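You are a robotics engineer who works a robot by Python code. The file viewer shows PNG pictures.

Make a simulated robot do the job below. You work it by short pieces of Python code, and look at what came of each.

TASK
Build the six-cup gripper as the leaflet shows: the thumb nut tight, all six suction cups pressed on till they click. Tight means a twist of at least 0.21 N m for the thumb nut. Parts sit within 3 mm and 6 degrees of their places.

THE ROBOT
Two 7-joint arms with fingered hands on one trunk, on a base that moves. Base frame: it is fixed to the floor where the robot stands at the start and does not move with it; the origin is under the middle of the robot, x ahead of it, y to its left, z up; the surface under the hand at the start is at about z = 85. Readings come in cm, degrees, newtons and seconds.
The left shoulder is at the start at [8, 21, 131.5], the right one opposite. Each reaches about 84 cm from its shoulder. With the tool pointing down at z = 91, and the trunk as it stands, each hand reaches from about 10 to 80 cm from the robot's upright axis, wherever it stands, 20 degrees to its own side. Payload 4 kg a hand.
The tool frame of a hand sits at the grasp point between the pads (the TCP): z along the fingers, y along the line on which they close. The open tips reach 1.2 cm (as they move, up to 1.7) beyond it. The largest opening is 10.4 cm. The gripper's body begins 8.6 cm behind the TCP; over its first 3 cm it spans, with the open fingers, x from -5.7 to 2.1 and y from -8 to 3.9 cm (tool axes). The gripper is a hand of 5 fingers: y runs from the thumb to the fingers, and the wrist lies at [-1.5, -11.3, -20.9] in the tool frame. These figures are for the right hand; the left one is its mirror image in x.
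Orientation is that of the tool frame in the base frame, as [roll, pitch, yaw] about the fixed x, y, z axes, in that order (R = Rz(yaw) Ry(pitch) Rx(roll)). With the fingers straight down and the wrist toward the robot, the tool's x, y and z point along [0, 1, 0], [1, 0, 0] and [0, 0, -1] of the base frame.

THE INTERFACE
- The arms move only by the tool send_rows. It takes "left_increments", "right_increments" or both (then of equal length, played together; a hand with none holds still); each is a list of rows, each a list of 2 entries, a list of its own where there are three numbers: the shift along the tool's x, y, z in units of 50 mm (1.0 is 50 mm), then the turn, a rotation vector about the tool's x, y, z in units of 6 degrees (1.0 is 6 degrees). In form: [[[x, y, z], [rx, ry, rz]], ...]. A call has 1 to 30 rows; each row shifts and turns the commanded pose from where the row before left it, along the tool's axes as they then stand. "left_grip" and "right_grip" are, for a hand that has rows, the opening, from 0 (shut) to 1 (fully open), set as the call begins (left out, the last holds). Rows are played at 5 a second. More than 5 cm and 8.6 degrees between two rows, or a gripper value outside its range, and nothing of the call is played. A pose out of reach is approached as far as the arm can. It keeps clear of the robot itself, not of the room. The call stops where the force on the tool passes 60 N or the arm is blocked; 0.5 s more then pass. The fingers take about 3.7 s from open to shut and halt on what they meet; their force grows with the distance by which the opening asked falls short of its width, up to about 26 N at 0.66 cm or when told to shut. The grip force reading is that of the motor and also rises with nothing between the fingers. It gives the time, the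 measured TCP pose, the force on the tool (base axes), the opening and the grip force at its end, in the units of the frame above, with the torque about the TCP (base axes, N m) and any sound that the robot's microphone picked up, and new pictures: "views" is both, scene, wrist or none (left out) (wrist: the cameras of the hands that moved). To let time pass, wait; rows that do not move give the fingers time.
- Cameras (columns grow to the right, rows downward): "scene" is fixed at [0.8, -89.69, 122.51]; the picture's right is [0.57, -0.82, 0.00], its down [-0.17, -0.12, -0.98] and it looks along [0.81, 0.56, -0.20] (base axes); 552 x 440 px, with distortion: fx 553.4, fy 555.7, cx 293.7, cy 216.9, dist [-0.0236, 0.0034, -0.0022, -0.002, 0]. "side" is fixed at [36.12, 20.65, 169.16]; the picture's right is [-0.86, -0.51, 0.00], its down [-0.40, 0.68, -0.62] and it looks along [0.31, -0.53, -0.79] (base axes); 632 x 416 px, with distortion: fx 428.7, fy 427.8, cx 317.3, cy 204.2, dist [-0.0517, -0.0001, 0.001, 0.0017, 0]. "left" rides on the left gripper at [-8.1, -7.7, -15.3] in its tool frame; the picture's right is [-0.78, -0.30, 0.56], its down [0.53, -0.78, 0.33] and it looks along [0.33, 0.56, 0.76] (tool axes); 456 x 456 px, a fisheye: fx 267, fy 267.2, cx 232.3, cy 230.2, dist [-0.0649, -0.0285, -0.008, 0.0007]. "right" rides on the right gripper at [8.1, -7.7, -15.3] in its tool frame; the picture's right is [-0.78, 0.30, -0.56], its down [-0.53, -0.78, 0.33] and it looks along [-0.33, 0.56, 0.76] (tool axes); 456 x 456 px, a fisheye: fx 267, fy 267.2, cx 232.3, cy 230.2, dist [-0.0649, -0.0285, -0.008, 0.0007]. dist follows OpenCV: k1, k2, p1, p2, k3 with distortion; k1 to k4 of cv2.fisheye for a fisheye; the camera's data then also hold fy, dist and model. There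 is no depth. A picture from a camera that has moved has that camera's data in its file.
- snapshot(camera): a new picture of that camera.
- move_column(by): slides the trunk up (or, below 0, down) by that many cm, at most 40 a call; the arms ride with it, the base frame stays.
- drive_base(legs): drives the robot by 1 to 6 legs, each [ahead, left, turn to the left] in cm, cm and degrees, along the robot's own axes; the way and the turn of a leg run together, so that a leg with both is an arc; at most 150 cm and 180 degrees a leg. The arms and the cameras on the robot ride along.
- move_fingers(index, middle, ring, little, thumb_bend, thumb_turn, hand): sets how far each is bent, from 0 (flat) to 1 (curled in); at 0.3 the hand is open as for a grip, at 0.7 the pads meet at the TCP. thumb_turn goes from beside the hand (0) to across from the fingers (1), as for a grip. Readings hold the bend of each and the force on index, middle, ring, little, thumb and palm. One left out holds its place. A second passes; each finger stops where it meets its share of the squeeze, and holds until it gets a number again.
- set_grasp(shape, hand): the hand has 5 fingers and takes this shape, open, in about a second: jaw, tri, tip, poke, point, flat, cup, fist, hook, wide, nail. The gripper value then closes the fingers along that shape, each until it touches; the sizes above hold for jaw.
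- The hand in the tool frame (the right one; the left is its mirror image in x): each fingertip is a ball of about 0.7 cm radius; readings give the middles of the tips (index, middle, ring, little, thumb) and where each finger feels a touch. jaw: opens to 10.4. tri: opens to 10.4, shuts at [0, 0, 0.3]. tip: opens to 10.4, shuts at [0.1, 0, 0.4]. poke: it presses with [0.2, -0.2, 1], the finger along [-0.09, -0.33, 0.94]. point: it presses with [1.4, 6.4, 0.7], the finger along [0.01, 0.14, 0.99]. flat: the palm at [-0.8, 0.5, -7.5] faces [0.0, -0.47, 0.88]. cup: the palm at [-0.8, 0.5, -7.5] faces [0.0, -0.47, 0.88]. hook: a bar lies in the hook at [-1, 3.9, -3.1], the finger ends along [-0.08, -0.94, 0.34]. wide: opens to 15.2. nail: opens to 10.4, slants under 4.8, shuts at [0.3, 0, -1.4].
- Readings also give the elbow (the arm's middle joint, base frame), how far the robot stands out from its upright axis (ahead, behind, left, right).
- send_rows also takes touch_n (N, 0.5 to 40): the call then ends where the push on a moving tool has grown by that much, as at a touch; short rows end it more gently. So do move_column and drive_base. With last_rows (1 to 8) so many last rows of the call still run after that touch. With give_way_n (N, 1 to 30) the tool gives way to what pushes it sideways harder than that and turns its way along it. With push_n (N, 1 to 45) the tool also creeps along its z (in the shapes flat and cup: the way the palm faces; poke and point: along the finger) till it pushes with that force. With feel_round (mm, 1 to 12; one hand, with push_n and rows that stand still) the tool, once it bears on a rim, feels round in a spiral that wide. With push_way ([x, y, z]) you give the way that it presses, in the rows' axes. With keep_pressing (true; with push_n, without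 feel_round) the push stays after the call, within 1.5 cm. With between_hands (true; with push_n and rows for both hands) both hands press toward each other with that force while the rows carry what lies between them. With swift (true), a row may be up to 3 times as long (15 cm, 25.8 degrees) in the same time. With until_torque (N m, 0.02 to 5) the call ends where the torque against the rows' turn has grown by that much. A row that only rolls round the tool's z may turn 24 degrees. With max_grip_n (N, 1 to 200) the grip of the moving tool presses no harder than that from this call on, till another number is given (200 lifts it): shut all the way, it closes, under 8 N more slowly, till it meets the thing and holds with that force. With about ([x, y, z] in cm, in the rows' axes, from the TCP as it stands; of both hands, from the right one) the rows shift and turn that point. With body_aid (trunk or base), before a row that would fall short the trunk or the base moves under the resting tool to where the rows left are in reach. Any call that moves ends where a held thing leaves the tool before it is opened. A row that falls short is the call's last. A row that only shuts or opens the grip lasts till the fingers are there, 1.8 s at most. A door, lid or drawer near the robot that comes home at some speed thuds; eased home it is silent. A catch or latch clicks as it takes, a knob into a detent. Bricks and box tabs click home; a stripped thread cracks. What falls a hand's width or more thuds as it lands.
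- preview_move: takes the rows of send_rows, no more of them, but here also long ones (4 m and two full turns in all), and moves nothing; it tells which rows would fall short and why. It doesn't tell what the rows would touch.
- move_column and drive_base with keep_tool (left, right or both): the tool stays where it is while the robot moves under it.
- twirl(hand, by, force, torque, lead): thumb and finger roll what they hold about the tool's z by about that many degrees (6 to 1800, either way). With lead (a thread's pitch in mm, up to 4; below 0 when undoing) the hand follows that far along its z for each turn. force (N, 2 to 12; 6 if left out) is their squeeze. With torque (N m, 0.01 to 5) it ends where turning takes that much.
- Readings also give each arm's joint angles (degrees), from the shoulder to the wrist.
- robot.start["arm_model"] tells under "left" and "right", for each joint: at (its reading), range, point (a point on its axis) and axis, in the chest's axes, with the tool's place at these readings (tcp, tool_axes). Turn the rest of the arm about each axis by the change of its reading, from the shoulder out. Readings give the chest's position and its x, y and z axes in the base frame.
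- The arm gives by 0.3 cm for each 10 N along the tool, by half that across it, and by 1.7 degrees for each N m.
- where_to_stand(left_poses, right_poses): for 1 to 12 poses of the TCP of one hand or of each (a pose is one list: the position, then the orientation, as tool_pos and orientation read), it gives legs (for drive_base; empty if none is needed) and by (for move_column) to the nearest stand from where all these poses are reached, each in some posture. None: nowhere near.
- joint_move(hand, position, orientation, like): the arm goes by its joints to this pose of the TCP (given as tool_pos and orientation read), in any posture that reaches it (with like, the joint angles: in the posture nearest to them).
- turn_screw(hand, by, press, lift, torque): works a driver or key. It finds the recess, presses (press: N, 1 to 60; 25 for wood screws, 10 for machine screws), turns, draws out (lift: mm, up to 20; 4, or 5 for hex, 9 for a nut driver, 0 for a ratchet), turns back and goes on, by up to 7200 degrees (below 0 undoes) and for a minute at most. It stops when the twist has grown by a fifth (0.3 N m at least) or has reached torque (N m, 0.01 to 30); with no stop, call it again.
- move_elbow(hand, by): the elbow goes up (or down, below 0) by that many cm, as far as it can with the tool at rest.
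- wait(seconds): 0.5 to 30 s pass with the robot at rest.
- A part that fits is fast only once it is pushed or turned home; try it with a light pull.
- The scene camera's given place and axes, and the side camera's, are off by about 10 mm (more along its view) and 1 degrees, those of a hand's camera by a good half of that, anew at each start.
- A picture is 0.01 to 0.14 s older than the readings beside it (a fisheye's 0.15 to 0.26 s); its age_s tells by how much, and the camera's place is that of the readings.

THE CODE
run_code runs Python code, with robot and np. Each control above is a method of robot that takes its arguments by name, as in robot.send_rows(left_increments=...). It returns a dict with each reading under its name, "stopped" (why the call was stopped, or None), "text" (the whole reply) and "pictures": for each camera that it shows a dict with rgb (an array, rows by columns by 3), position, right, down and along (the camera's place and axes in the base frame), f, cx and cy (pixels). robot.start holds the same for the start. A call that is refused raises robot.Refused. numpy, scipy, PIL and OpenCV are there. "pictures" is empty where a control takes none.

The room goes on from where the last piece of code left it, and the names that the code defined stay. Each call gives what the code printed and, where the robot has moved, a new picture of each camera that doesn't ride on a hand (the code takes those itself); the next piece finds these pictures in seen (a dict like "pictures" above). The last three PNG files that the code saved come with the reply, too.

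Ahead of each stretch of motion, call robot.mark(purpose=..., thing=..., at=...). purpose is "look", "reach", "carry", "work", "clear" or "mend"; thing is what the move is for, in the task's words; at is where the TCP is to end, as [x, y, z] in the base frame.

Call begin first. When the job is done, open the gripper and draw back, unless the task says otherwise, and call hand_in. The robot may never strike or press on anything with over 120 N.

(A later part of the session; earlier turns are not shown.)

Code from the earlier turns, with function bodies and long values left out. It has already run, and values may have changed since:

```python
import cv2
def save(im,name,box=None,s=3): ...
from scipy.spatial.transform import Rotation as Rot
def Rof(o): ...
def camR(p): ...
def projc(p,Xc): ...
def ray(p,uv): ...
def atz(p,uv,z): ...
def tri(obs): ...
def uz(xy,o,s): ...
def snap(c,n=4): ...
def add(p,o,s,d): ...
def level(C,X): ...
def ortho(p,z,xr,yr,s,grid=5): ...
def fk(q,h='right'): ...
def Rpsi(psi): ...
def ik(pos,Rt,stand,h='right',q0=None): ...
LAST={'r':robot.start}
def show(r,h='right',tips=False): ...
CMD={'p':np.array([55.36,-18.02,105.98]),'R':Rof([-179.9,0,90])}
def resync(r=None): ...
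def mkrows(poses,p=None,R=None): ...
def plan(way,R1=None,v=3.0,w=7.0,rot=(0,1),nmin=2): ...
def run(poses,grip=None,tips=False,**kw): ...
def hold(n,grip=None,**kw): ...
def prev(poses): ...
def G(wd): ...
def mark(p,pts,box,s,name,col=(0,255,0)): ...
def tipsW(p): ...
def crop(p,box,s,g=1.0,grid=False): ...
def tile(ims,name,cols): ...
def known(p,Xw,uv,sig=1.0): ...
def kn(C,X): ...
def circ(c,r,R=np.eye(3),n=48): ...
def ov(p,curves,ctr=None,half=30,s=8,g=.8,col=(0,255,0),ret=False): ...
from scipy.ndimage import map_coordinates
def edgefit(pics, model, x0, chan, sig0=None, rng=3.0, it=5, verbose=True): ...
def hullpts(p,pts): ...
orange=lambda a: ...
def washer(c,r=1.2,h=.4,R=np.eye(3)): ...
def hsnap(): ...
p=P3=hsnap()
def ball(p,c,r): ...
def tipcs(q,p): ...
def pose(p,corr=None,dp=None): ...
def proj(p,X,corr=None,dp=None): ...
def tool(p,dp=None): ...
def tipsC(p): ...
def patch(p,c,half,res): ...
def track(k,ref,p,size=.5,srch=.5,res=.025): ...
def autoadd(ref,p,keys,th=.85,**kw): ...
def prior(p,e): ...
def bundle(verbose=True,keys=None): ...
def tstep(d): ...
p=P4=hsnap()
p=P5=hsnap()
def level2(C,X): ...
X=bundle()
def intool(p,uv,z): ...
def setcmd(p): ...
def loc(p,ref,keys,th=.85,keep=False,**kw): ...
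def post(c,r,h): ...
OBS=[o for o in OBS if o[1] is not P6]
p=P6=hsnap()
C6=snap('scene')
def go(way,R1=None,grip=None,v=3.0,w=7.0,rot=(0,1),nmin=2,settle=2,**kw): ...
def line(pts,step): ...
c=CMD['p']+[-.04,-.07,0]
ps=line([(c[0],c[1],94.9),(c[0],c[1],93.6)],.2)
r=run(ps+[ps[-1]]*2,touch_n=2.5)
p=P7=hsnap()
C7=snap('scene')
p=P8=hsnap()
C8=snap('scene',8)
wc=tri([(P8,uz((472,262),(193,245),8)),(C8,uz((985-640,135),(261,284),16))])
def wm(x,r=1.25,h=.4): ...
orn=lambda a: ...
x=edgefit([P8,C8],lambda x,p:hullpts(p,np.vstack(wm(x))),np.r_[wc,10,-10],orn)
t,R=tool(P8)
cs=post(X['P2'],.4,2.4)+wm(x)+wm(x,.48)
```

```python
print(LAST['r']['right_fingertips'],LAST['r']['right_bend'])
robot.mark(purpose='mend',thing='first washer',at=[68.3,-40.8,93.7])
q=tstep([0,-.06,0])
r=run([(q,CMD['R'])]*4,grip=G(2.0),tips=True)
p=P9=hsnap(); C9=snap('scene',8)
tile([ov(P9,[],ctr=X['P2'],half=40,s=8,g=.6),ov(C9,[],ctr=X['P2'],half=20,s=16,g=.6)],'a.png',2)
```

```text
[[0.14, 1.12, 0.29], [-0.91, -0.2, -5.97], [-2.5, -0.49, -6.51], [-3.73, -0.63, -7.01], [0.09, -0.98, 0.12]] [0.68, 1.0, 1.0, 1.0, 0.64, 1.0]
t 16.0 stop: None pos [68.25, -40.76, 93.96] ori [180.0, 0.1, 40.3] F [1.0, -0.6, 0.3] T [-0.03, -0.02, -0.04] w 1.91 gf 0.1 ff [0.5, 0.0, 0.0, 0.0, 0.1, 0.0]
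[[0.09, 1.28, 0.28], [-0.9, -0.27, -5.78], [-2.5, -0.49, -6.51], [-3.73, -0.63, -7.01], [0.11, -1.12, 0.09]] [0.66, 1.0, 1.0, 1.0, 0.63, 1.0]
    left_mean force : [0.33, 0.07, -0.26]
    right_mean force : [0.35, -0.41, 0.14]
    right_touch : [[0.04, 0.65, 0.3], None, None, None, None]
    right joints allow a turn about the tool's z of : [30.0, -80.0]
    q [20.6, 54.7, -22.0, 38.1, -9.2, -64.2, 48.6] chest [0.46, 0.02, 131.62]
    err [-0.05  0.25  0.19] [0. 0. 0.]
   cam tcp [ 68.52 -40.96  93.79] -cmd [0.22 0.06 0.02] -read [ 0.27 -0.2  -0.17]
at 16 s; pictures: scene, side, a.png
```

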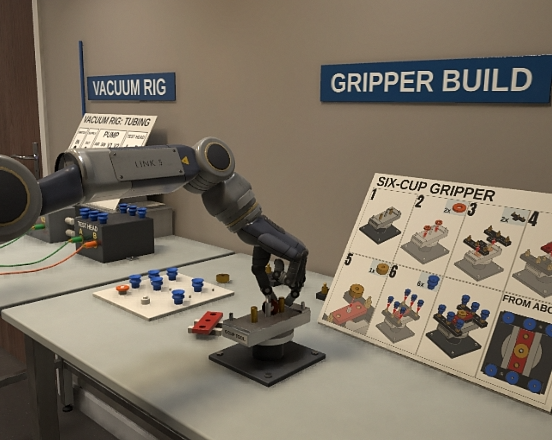

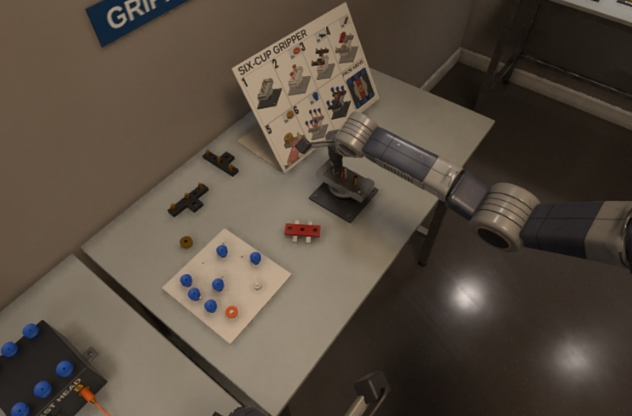

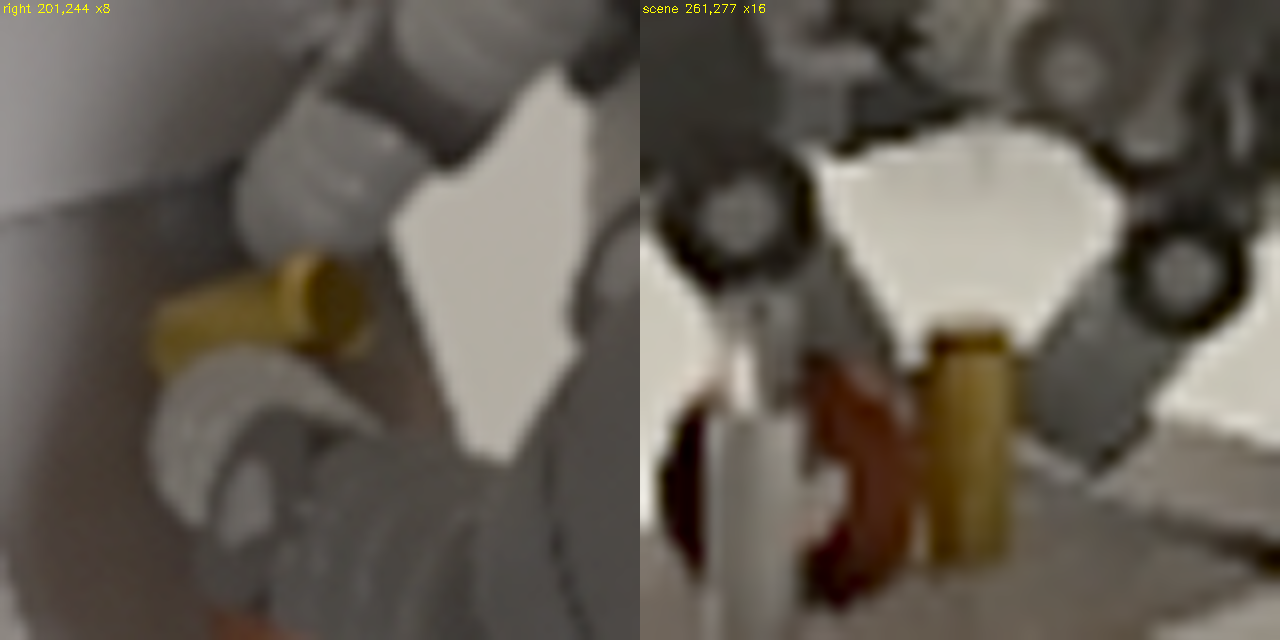

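```python
p=P9=hsnap(); C9=snap('scene',8); S9=snap('side',8)
loc(P9,P5,['FL','NL','bNL','bFL','pNL','pNR','h1','h2','h3','B_h'])
tile([ov(P9,[],ctr=X['S']-[0,0,2],half=50,s=6,g=.6),ov(C9,[],ctr=X['S']-[0,0,2],half=30,s=10,g=.6),ov(S9,[],ctr=X['S']-[0,0,2],half=20,s=15,g=.6)],'a.png',2)
```

```text
cam tcp [ 68.52 -40.96  93.79] -cmd [0.22 0.06 0.02] -read [ 0.27 -0.2  -0.17]
   loc {'FL': 0.3, 'NL': 0.1, 'bNL': 0.1, 'bFL': 0.1, 'pNL': 0.3, 'pNR': 0.2, 'h1': 0.1, 'h2': 0.2, 'h3': 0.2, 'B_h': 0.0} tcp [ 68.33 -40.81  93.72] -cmd [ 0.03  0.2  -0.05] -read [ 0.08 -0.05 -0.24] rot [0.06 0.03 0.02]
at 16 s; pictures: a.png
```

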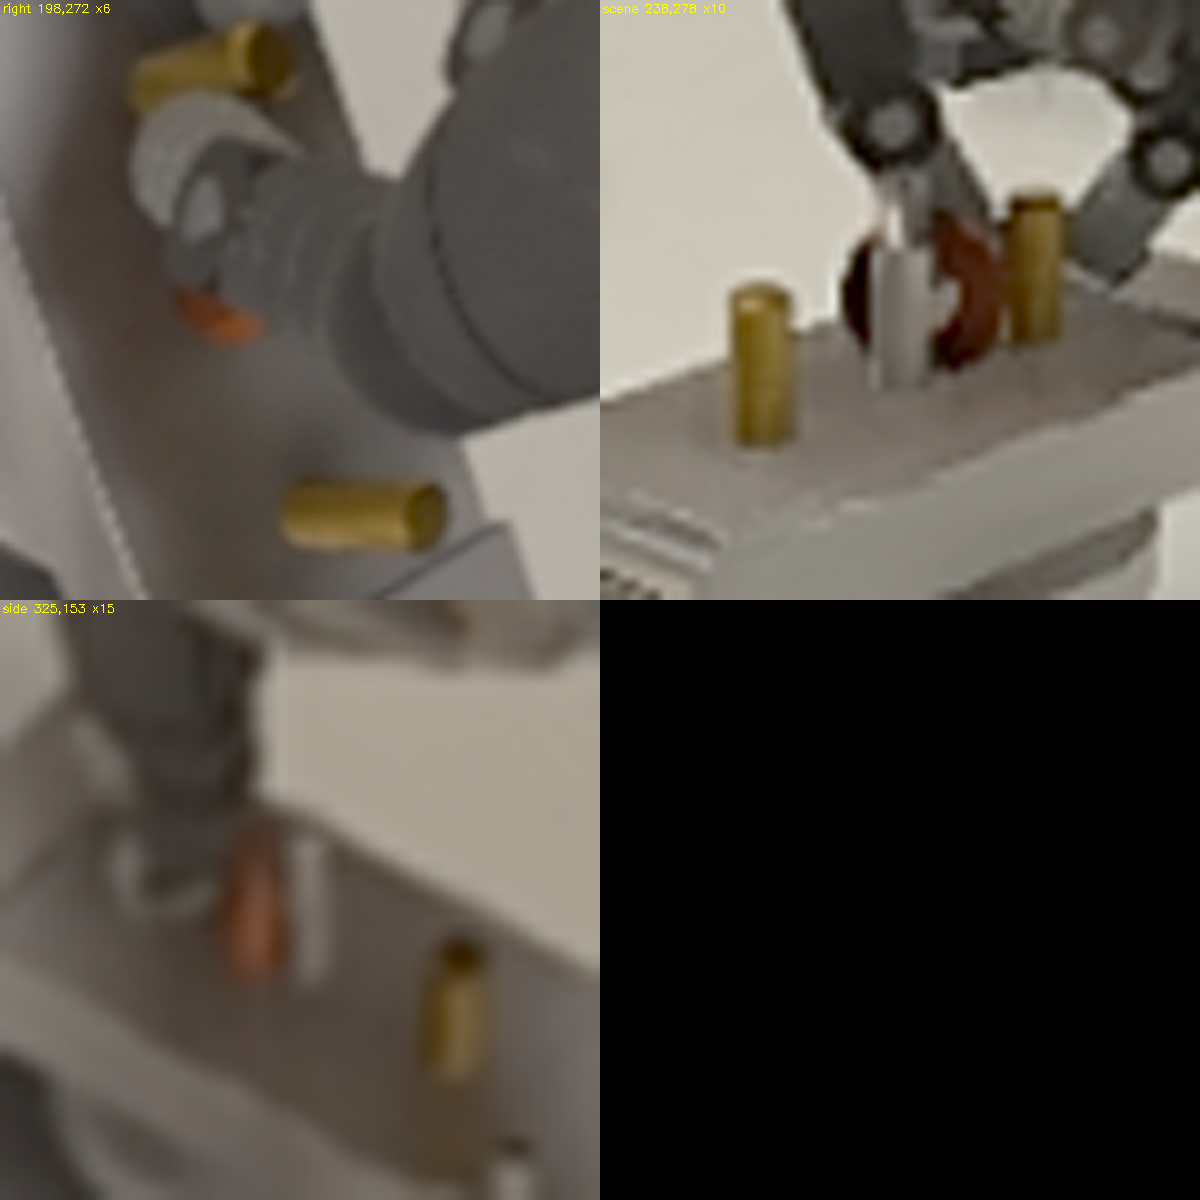

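```python
def Rn(az,el):
    n=np.array([np.cos(np.radians(az))*np.cos(np.radians(el)),np.sin(np.radians(az))*np.cos(np.radians(el)),np.sin(np.radians(el))]); a=np.cross([0,0,1.],n); a/=np.linalg.norm(a); return np.c_[a,np.cross(n,a),n]
wc=tri([(C9,uz((324,290),(238,278),10)),(S9,uz((256,307),(325,153),15))]); print(wc)
def wv(x,r=1.27,h=.4): return washer(x[:3],r,h,Rn(x[3],x[4]))
x=edgefit([C9,S9],lambda x,p:hullpts(p,np.vstack(wv(x))),np.r_[wc,25,0],orn,sig0=np.array([.2,.2,.2,15,15]))
WV=x
cs=wv(x)+post(X['S'],.3,3.4)+post(X['P2'],.4,2.4)
tile([ov(P9,cs+tipcs(P9,P9),ctr=wc,half=33,s=9,g=.6),ov(C9,cs,ctr=wc,half=20,s=15,g=.6),ov(S9,cs,ctr=wc,half=15,s=20,g=.6),ov(S9,[],ctr=wc,half=15,s=20,g=.8)],'a.png',2)
t,R=tool(P9); print(R.T@(x[:3]-t),tipsC(P9))
```

```text
[ 66.25 -40.4   93.31]
fit [ 66.3  -40.45  93.27  35.95  10.52] med res px 0.2
[-1.31 -1.59  0.45] {'i': array([ 69.22, -41.73,  93.44]), 't': array([ 67.69, -39.89,  93.63])}
at 16 s; pictures: a.png
```

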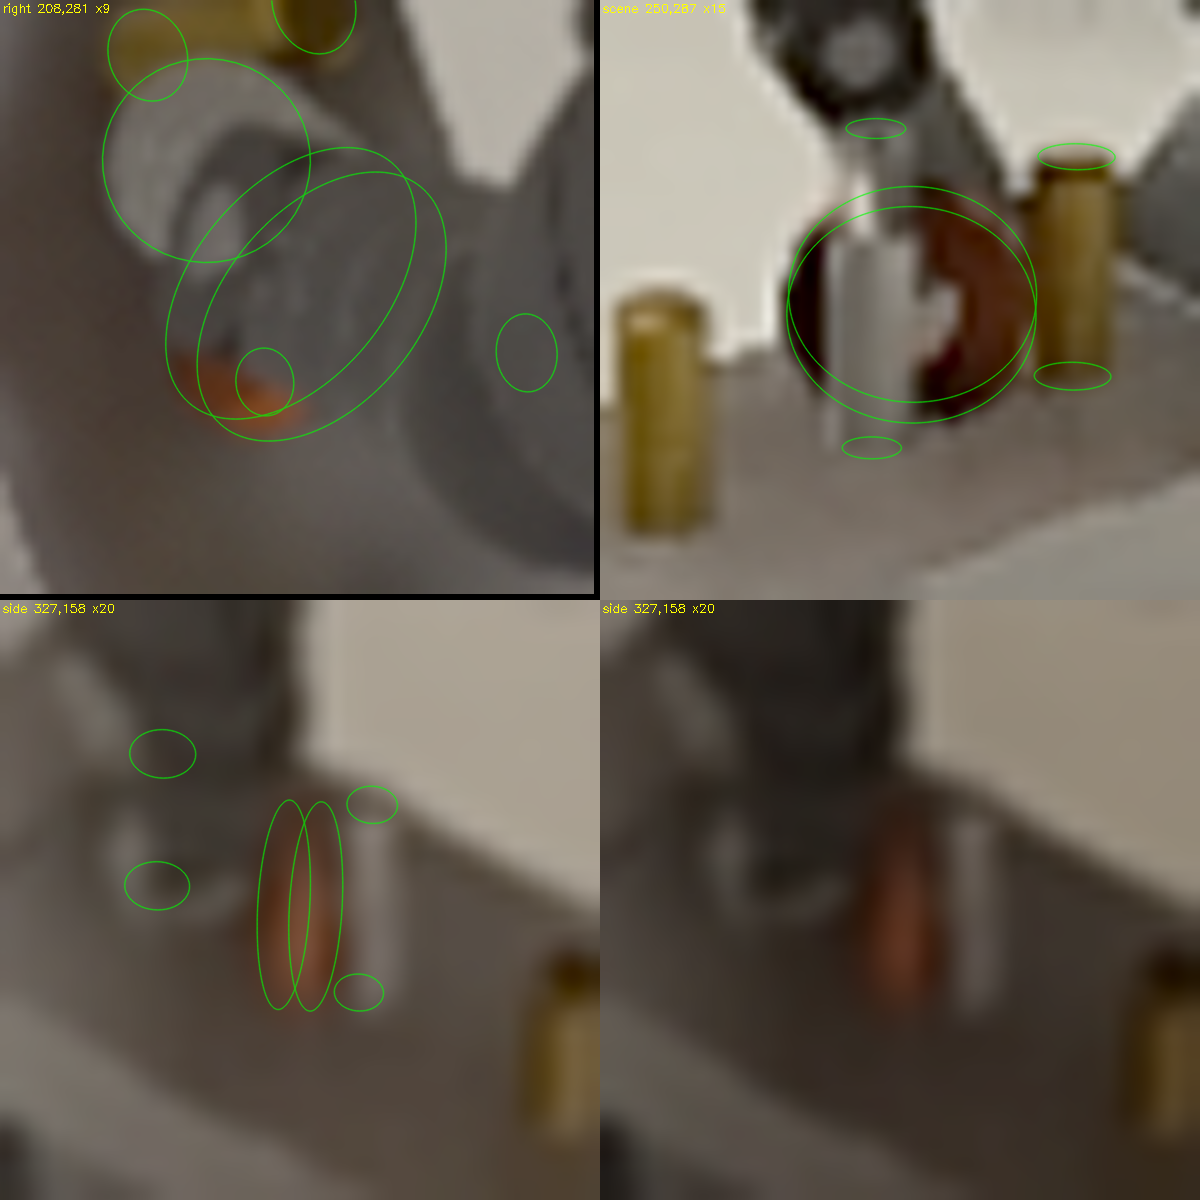

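```python
def prof(p,a,b,n=60):
    uv=proj(p,np.linspace(a,b,n)); return np.array([map_coordinates(p['rgb'][...,k].astype(float),[uv[:,1],uv[:,0]],order=1) for k in range(3)]).T
def top(p,c,half=1.8,s=170,g=1.0,circs=()):
    im=ortho(p,c[2],(c[0]-half,c[0]+half),(c[1]-half,c[1]+half),s,0); im=(255*(im/255.)**g).astype(np.uint8); b=im.copy(); m=int(half*s)
    cv2.drawMarker(b,(m,m),(0,255,0),cv2.MARKER_CROSS,12,1)
    for r in circs: cv2.circle(b,(m,m),int(r*s),(0,255,0),1,cv2.LINE_AA)
    return cv2.addWeighted(im,.4,b,.6,0)
t,R=tool(P5); w5=t+R@[-.06,.11,.12]
tile([top(P3,X['w1'],circs=(.35,.5,1.27)),top(P5,w5,circs=(.5,1.27)),top(P9,X['P2']-[0,0,.1],circs=(.4,),g=.7),top(P4,X['w2'],circs=(.35,.5,1.27))],'a.png',2)
```

```text
at 16 s; pictures: a.png
```

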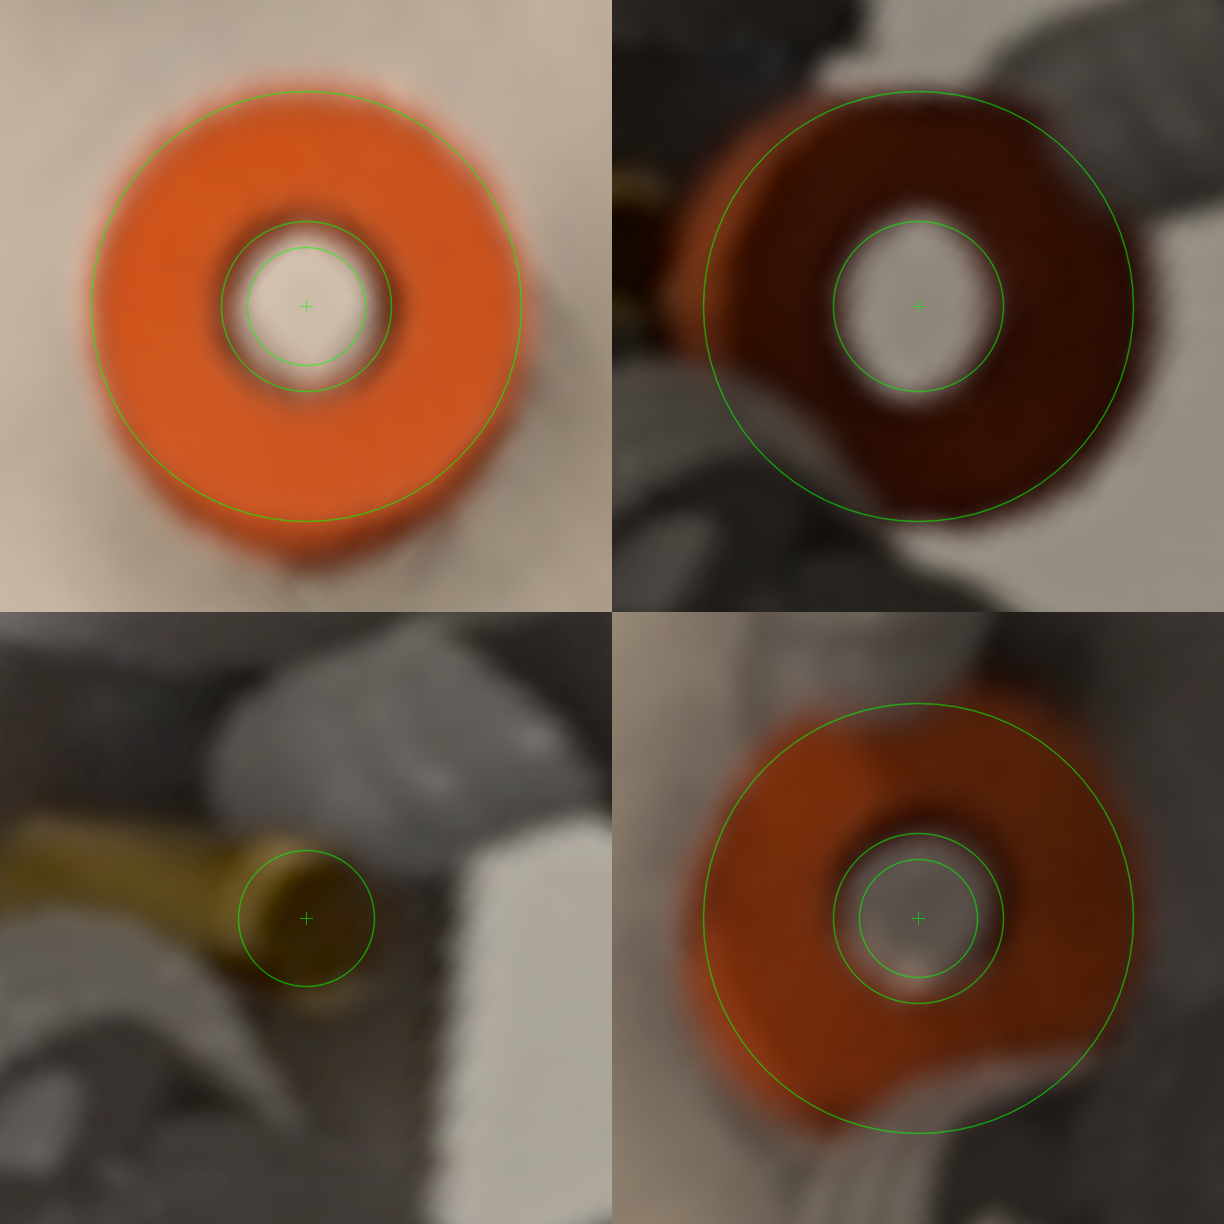

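```python
setcmd(P9)
robot.mark(purpose='mend',thing='first washer',at=[66.3,-40.45,93.7])
c=CMD['p'].copy()
r=go([c+[.1,.05,1.8],(67.6,-40.6,96.5),(66.3,-40.45,96.6)],-55,grip=G(3.8),v=1.2,rot=(.4,1),tips=True)
p=P10=hsnap(); C10=snap('scene',8); S10=snap('side',8)
FK=['P1','FL','NL','bNL','bFL','pFL','pNL','pNR','h1','h2','h3','B_h']
loc(P10,P5,FK,keep=True)
def wv(x,r=1.3,h=.4): return washer(x[:3],r,h,Rn(x[3],x[4]))
x=edgefit([P10,C10,S10],lambda x,p:hullpts(p,np.vstack(wv(x))),WV,orn,sig0=np.array([.2,.2,.2,15,15])); WV=x
cs=wv(x); wc=x[:3]
tile([ov(P10,cs,ctr=wc,half=33,s=9,g=.6),ov(C10,cs,ctr=wc,half=20,s=15,g=.6),ov(P10,[],ctr=wc,half=33,s=9,g=.6),ov(S10,cs,ctr=wc,half=15,s=20,g=.6)],'a.png',2)
```

```text
t 18.1 stop: None pos [66.35, -40.36, 96.74] ori [-180.0, 0.0, 35.0] F [-0.8, -0.4, 0.0] T [0.04, -0.05, 0.02] w 3.61 gf 0.1 ff [0.0, 0.1, 0.0, 0.0, 0.0, 0.0]
[[0.0, 2.53, 0.42], [-0.87, -0.39, -4.71], [-2.48, -0.67, -5.53], [-3.62, -0.73, -6.28], [-0.02, -2.65, 0.29]] [0.55, 0.93, 0.95, 0.96, 0.56, 1.0]
    left_mean force : [-0.09, 0.05, 0.24]
    right_mean force : [0.67, -0.11, -0.17]
    right joints allow a turn about the tool's z of : [40.0, -90.0]
    q [21.2, 52.5, -21.5, 47.9, -11.5, -74.0, 52.0] chest [0.45, 0.02, 131.62]
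    err [0.05 0.09 0.14] [ 0.  0. -0.]
   cam tcp [ 66.31 -40.56  96.6 ] -cmd [ 0.01 -0.11  0.  ] -read [-0.04 -0.2  -0.14]
   loc {'FL': 0.0, 'NL': 0.2, 'bNL': 0.1, 'bFL': 0.0, 'pFL': 0.1, 'pNL': 0.4, 'h1': 0.1, 'h2': 0.3, 'h3': 0.1, 'B_h': 0.1} tcp [ 66.42 -40.44  96.66] -cmd [0.12 0.01 0.06] -read [ 0.07 -0.08 -0.08] rot [ 0.03 -0.03  0.08]
fit [ 66.27 -40.37  93.34  33.58  -0.04] med res px 0.2
at 18 s; pictures: scene, side, a.png
```

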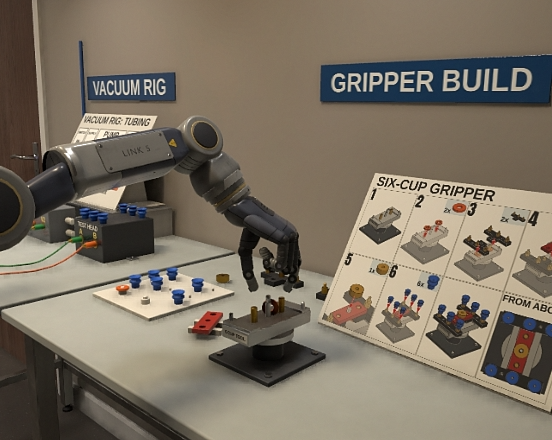

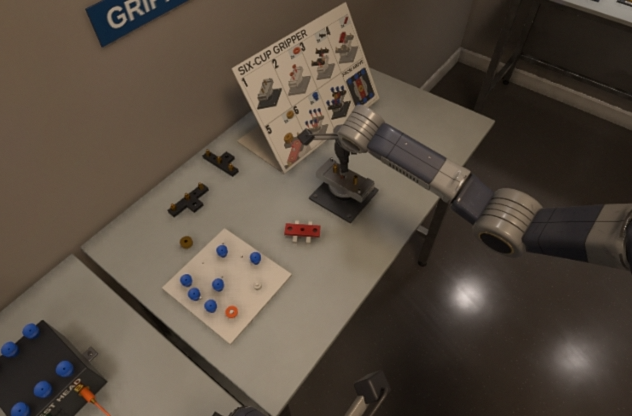

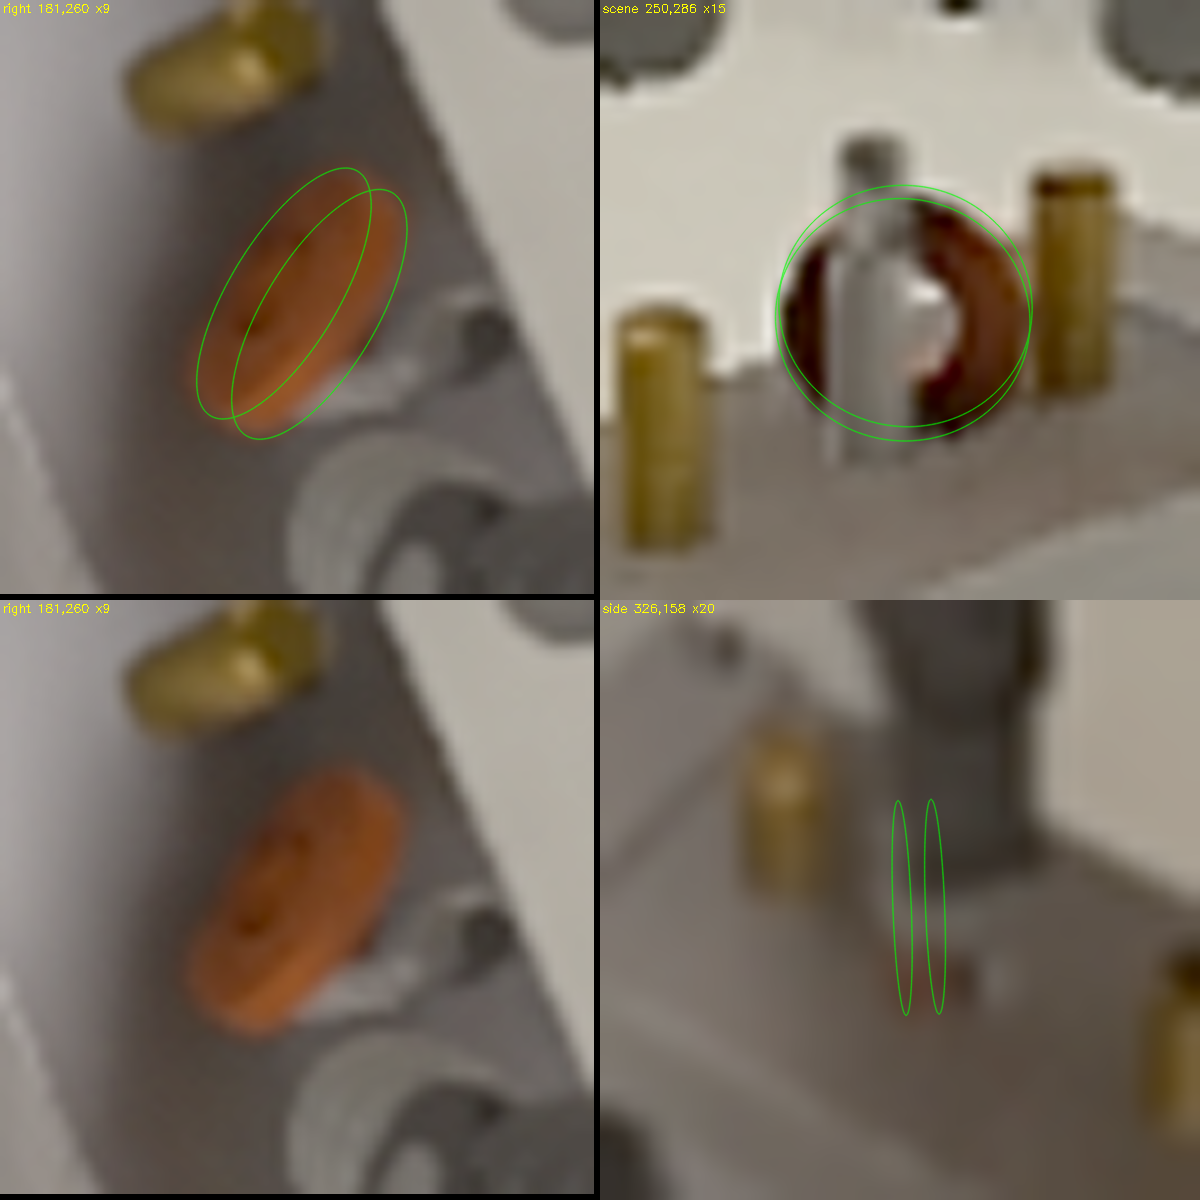

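```python
add(P10,(181,260),9,dict(S=(487,335)))
OBS=[o for o in OBS if not(o[0]=='P2' and o[1] is P5)]
add(P9,(201,244),8,dict(P2=(333,303)))
loc(P9,P5,['P1','FL','NL','bNL','bFL','pNL','pNR','h1','h2','h3','B_h'],keep=True)
X=bundle(keys=['P1','P2','S','D1','D2','w1','BB'])
x=edgefit([P10,C10,S9],lambda x,p:hullpts(p,np.vstack(wv(x))),np.r_[WV[:4],0],orn,sig0=np.array([.3,.3,.3,15,.5])); WV=x
setcmd(P10); print(CMD['p'])
Rt=Rpsi(x[3]-90); tgt=x[:3]-Rt@[0.02,0.03,0.35]
r=go([tgt],Rt,v=1.0,tips=True)
p=P11=hsnap(); C11=snap('scene',8); S11=snap('side',8)
loc(P11,P10,['FL','NL','bNL','bFL','pFL','pNL','h1','h2','h3','B_h'])
t,R=tool(P11); print('washer in tool',R.T@(x[:3]-t))
cs=wv(x); wc=x[:3]
tile([ov(P11,cs+tipcs(P11,P11),ctr=wc,half=50,s=6,g=.6),ov(C11,cs+tipcs(C11,P11),ctr=wc,half=25,s=12,g=.6),ov(P11,[],ctr=wc,half=50,s=6,g=.6),ov(S11,cs+tipcs(S11,P11),ctr=wc,half=15,s=20,g=.6)],'a.png',2)
```

```text
loc {'P1': 0.3, 'FL': 0.3, 'NL': 0.2, 'bNL': 0.1, 'bFL': 0.2, 'pNL': 0.2, 'pNR': 0.2, 'h1': 0.1, 'h2': 0.1, 'h3': 0.2, 'B_h': 0.0} tcp [ 68.33 -40.82  93.72] -cmd [ 0.03  0.19 -0.05] -read [ 0.08 -0.06 -0.24] rot [0.1  0.05 0.02]
scene [ 0.36 -1.05  1.07  0.57 -0.31 -1.29] [0.21 0.23 0.29 0.13 0.13 0.12]
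side [-0.49 -0.14 -2.41 -0.51 -0.02  0.28] [0.35 0.32 0.21 0.18 0.2  0.13]
left [-0.   -0.76  0.2   0.4  -0.06  0.23] [0.18 0.14 0.2  0.17 0.19 0.12]
right [-0.26 -0.35 -0.01  0.3  -0.13 -0.04] [0.05 0.05 0.06 0.13 0.11 0.11]
dp [-0.11 -0.07  0.04 -0.    0.03 -0.06] true-cmd [-0.05 -0.05  0.04] true-read [ 0.06  0.02 -0.08]
dp [ 0.05  0.08 -0.02  0.02 -0.02  0.01] true-cmd [ 0.02  0.07 -0.02] true-read [ 0.1   0.04 -0.23]
dp [-0.12 -0.09  0.27  0.    0.01  0.02] true-cmd [-0.1   0.06  0.32] true-read [ 0.05 -0.09  0.12]
dp [ 0.03 -0.11  0.07 -0.04  0.05 -0.01] true-cmd [-0.09 -0.04 -0.01] true-read [ 0.02 -0.03 -0.21]
dp [-0.05  0.03 -0.03  0.02 -0.05 -0.01] true-cmd [-0.03 -0.    0.  ] true-read [ 0.08 -0.03 -0.1 ]
dp [-0.07 -0.01  0.08  0.03  0.01  0.01] true-cmd [-0.02  0.1   0.28] true-read [0.11 0.1  0.04]
dp [ 0.08  0.07  0.06 -0.01 -0.04  0.03] true-cmd [ 0.09 -0.04  0.06] true-read [ 0.04 -0.13 -0.08]
dp [-0.21  0.09 -0.06  0.01  0.03  0.  ] true-cmd [ 0.01  0.15 -0.03] true-read [ 0.06 -0.1  -0.22]
BB [ 64.48 -14.4   85.63] [0.05 0.05 0.08] [0.2, 0.0, 0.2, 0.1, 0.2, 0.4, 0.2]
D1 [ 60.1  -37.86  93.54] [0.05 0.06 0.08] [0.7, 0.4, 0.1, 0.3]
D2 [ 70.81 -43.41  93.53] [0.06 0.08 0.08] [0.3, 0.1, 0.3]
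P1 [ 62.46 -40.3   94.35] [0.05 0.07 0.08] [0.1, 0.2, 0.2, 0.2, 0.1]
P2 [ 68.44 -40.95  94.34] [0.05 0.07 0.08] [0.2, 0.0, 0.1]
S [ 65.45 -40.63  95.42] [0.05 0.07 0.09] [1.3, 0.2, 0.2]
w1 [70.04  0.04 87.15] [0.08 0.06 0.09] [0.2, 0.4, 0.2, 0.2, 0.2, 0.1, 0.4]
fit [ 66.22 -40.43  93.31  31.55   0.57] med res px 0.31
[ 66.39 -40.49  96.66]
t 19.4 stop: None pos [66.12, -40.4, 93.64] ori [179.9, 0.0, 31.8] F [0.6, 0.4, 1.2] T [0.01, -0.02, -0.03] w 3.61 gf 0.1 ff [0.1, 0.0, 0.1, 0.0, 0.1, 0.0]
[[0.0, 2.53, 0.42], [-0.87, -0.39, -4.71], [-2.48, -0.67, -5.53], [-3.62, -0.73, -6.28], [-0.02, -2.65, 0.29]] [0.55, 0.93, 0.95, 0.96, 0.56, 1.0]
    left_mean force : [-0.12, 0.19, 0.03]
    right_mean force : [-0.11, 0.04, -0.17]
    right joints allow a turn about the tool's z of : [30.0, -100.0]
    q [19.9, 51.5, -21.6, 43.4, -14.0, -71.0, 57.7] chest [0.45, 0.03, 131.62]
    err [-0.06  0.02 -0.01] [-0.09 -0.05  0.25]
   cam tcp [ 66.25 -40.43  93.46] -cmd [ 0.06 -0.01 -0.19] -read [ 0.13 -0.03 -0.18]
   loc {'FL': 0.3, 'NL': 0.1, 'bNL': 0.1, 'bFL': 0.0, 'pFL': 0.3, 'pNL': 0.4, 'h1': 0.1, 'h2': 0.2, 'h3': 0.2, 'B_h': 0.2} tcp [ 66.16 -40.36  93.58] -cmd [-0.02  0.05 -0.08] -read [ 0.04  0.04 -0.06] rot [ 0.04  0.07 -0.06]
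washer in tool [0.01 0.08 0.27]
at 19 s; pictures: scene, side, a.png
```

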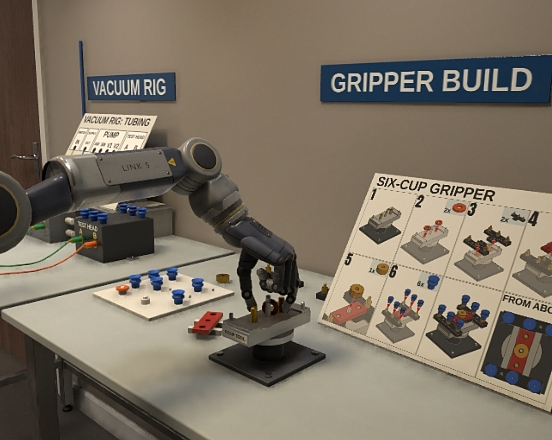

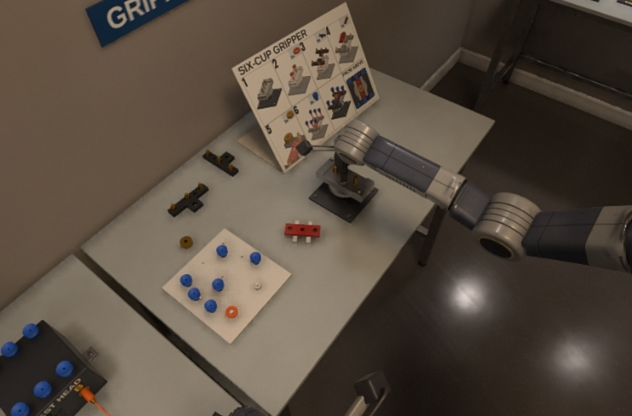

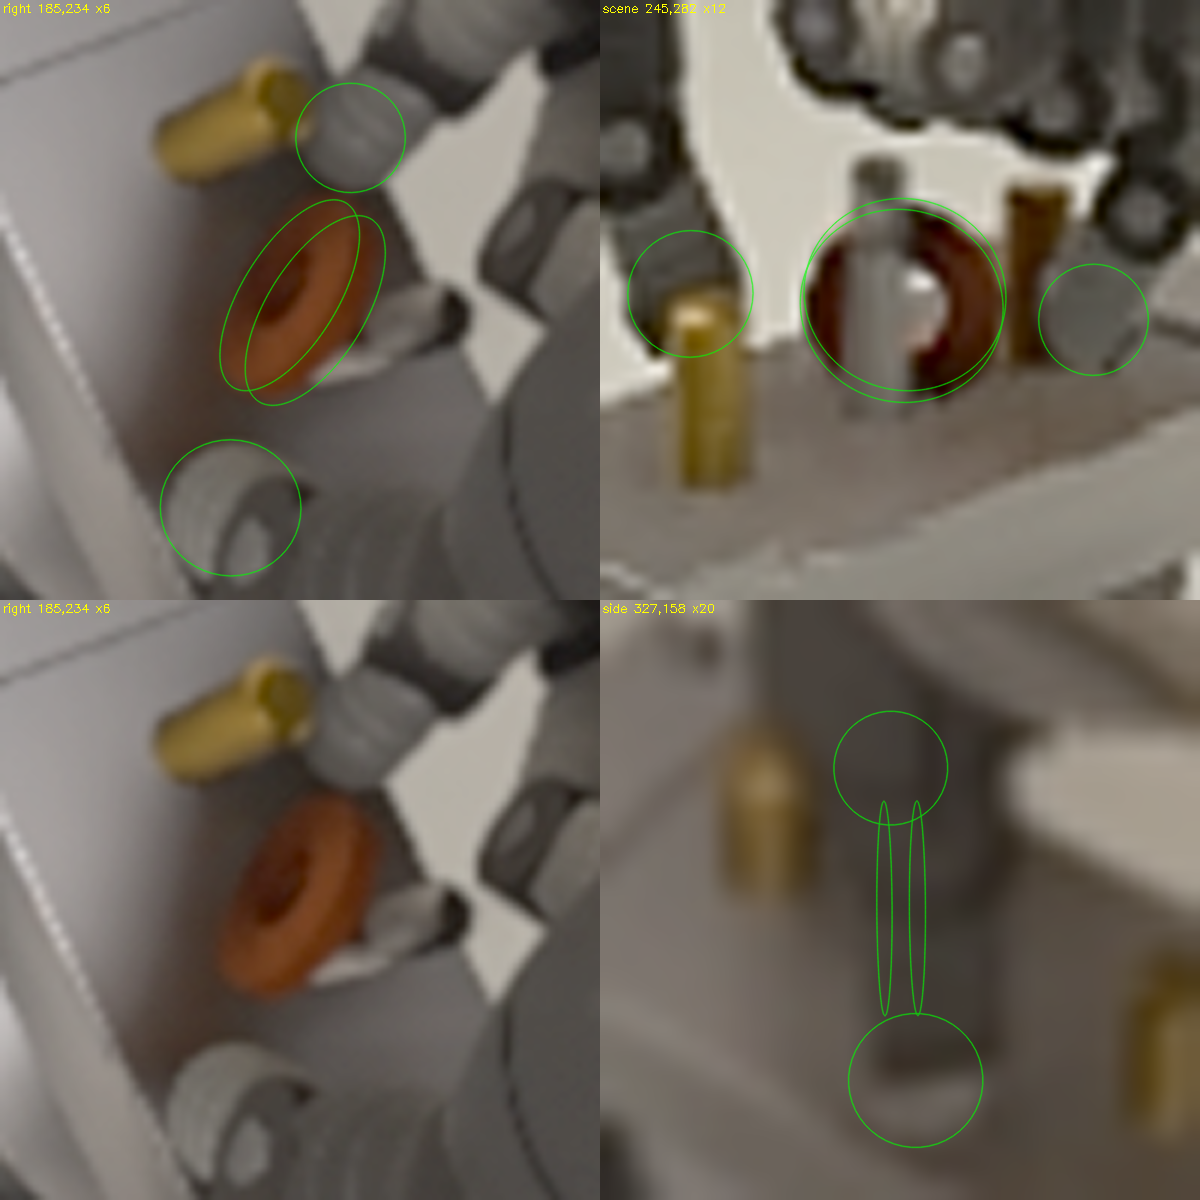

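```python
q=tstep([0.04,0.06,-0.12])
r=run([(q,CMD['R'])]*7,grip=0,max_grip_n=6,tips=True)
p=P12=hsnap(); C12=snap('scene',8)
tile([ov(P12,[],ctr=wc,half=50,s=6,g=.6),ov(C12,[],ctr=wc,half=25,s=12,g=.6)],'a.png',2)
```

```text
t 21.3 stop: None pos [66.17, -40.4, 93.76] ori [179.9, 0.0, 31.8] F [-0.4, 1.0, 0.0] T [0.01, -0.01, 0.02] w 1.77 gf 6.4 ff [5.7, 0.0, 0.0, 0.0, 5.7, 0.1]
[[0.01, 1.65, 0.42], [-0.76, -0.28, -5.52], [-2.37, -0.75, -6.35], [-3.59, -0.72, -6.88], [-0.03, -1.84, 0.25]] [0.62, 0.99, 1.0, 1.0, 0.62, 1.0]
    left_mean force : [0.16, -0.08, -0.29]
    right_mean force : [-0.02, 0.08, 0.12]
    right_touch : [[0.03, 1.26, 0.41], None, None, None, [-0.02, -1.28, 0.37]]
    right joints allow a turn about the tool's z of : [30.0, -100.0]
    q [20.0, 51.5, -21.6, 43.6, -13.9, -71.3, 57.5] chest [0.45, 0.03, 131.62]
    err [-0.08  0.05 -0.01] [-0.09 -0.05  0.25]
   cam tcp [ 66.26 -40.48  93.72] -cmd [ 0.01 -0.03 -0.05] -read [ 0.09 -0.08 -0.04]
at 21 s; pictures: scene, side, a.png
```

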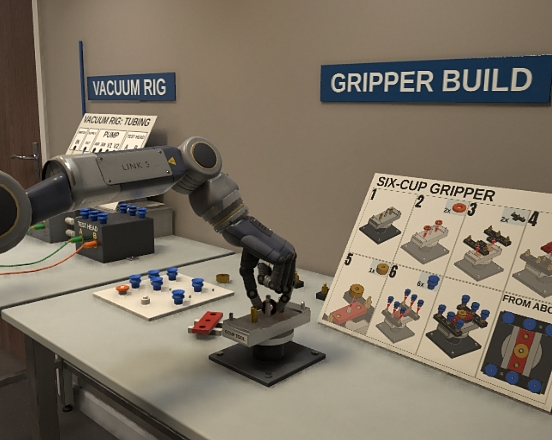

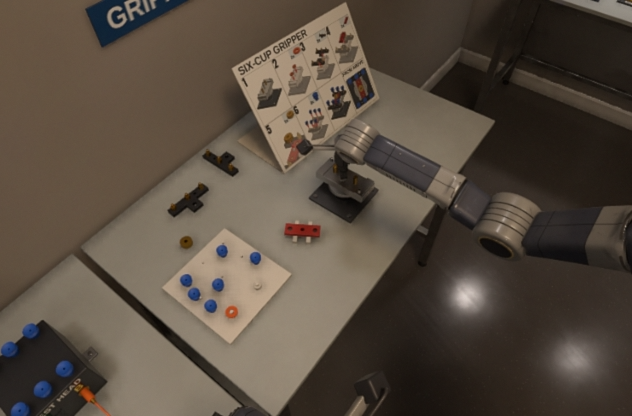

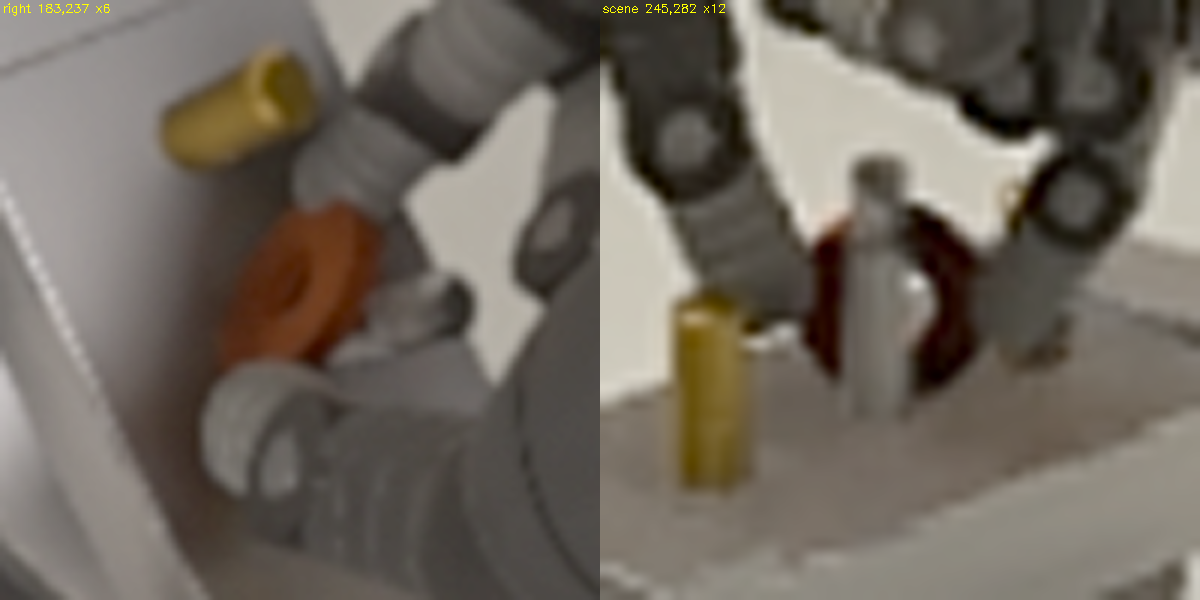

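```python
robot.mark(purpose='mend',thing='first washer',at=[60,-20,86.7])
def lean(psi,a): return Rpsi(psi)@Rot.from_euler('y',-a,degrees=True).as_matrix()
Rl=lean(-30,-35); print('up the hand',-Rl[:,2],'tool x',Rpsi(-30)[:,0])
c=CMD['p'].copy(); tg=np.array([60,-20,86.75])-Rl@[0,0,.39]
ps=plan([c+[0,0,3.8],(64,-33,98.5),(60.5,-22,93),tg],Rl,v=2.2,rot=(.3,.9)); prev(ps)
r=run(ps+[ps[-1]]*2,tips=True)
p=P13=hsnap(); C13=snap('scene',8); L13=snap('left')
wc=np.array([60,-20,86.75])
tile([ov(P13,[],ctr=wc,half=50,s=6,g=.7),ov(C13,[],ctr=wc,half=25,s=12,g=.7),ov(L13,[],ctr=wc,half=25,s=12,g=.7)],'a.png',2)
```

```text
up the hand [-0.29 -0.5   0.82] tool x [0.5  0.87 0.  ]
every row is in reach
right fingertips at the last pose, as now bent (base frame): [[61.2, -20.8, 86.7], [57.5, -23.4, 91.1], [56.3, -24.7, 90.8], [55.6, -25.9, 90.7], [58.2, -19.2, 86.8]]
t 26.6 stop: None pos [59.56, -20.19, 87.02] ori [-179.9, -34.8, 59.8] F [0.4, -0.6, -0.1] T [0.02, 0.0, -0.01] w 1.77 gf 6.1 ff [5.7, 0.0, 0.0, 0.0, 5.6, 0.0]
[[0.01, 1.65, 0.42], [-0.8, -0.15, -5.89], [-2.5, -0.57, -6.5], [-3.78, -0.56, -7.09], [-0.03, -1.84, 0.25]] [0.62, 1.0, 1.0, 1.0, 0.62, 1.0]
    left_mean force : [-0.11, 0.07, -0.18]
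    right_mean force : [0.03, 0.0, -0.72]
    right_touch : [[-0.04, 1.2, 0.37], None, None, None, [-0.01, -1.26, 0.3]]
    right joints allow a turn about the tool's z of : [130.0, -110.0]
    q [24.3, 14.7, -21.2, 75.3, 17.6, -41.1, 32.6] chest [0.21, -0.13, 131.49]
    err [-0.33  0.   -0.05] [-0.13  0.17 -0.14]
   cam tcp [ 59.64 -20.16  86.99] -cmd [-0.25  0.03 -0.08] -read [ 0.08  0.03 -0.03]
at 27 s; pictures: scene, side, a.png
```

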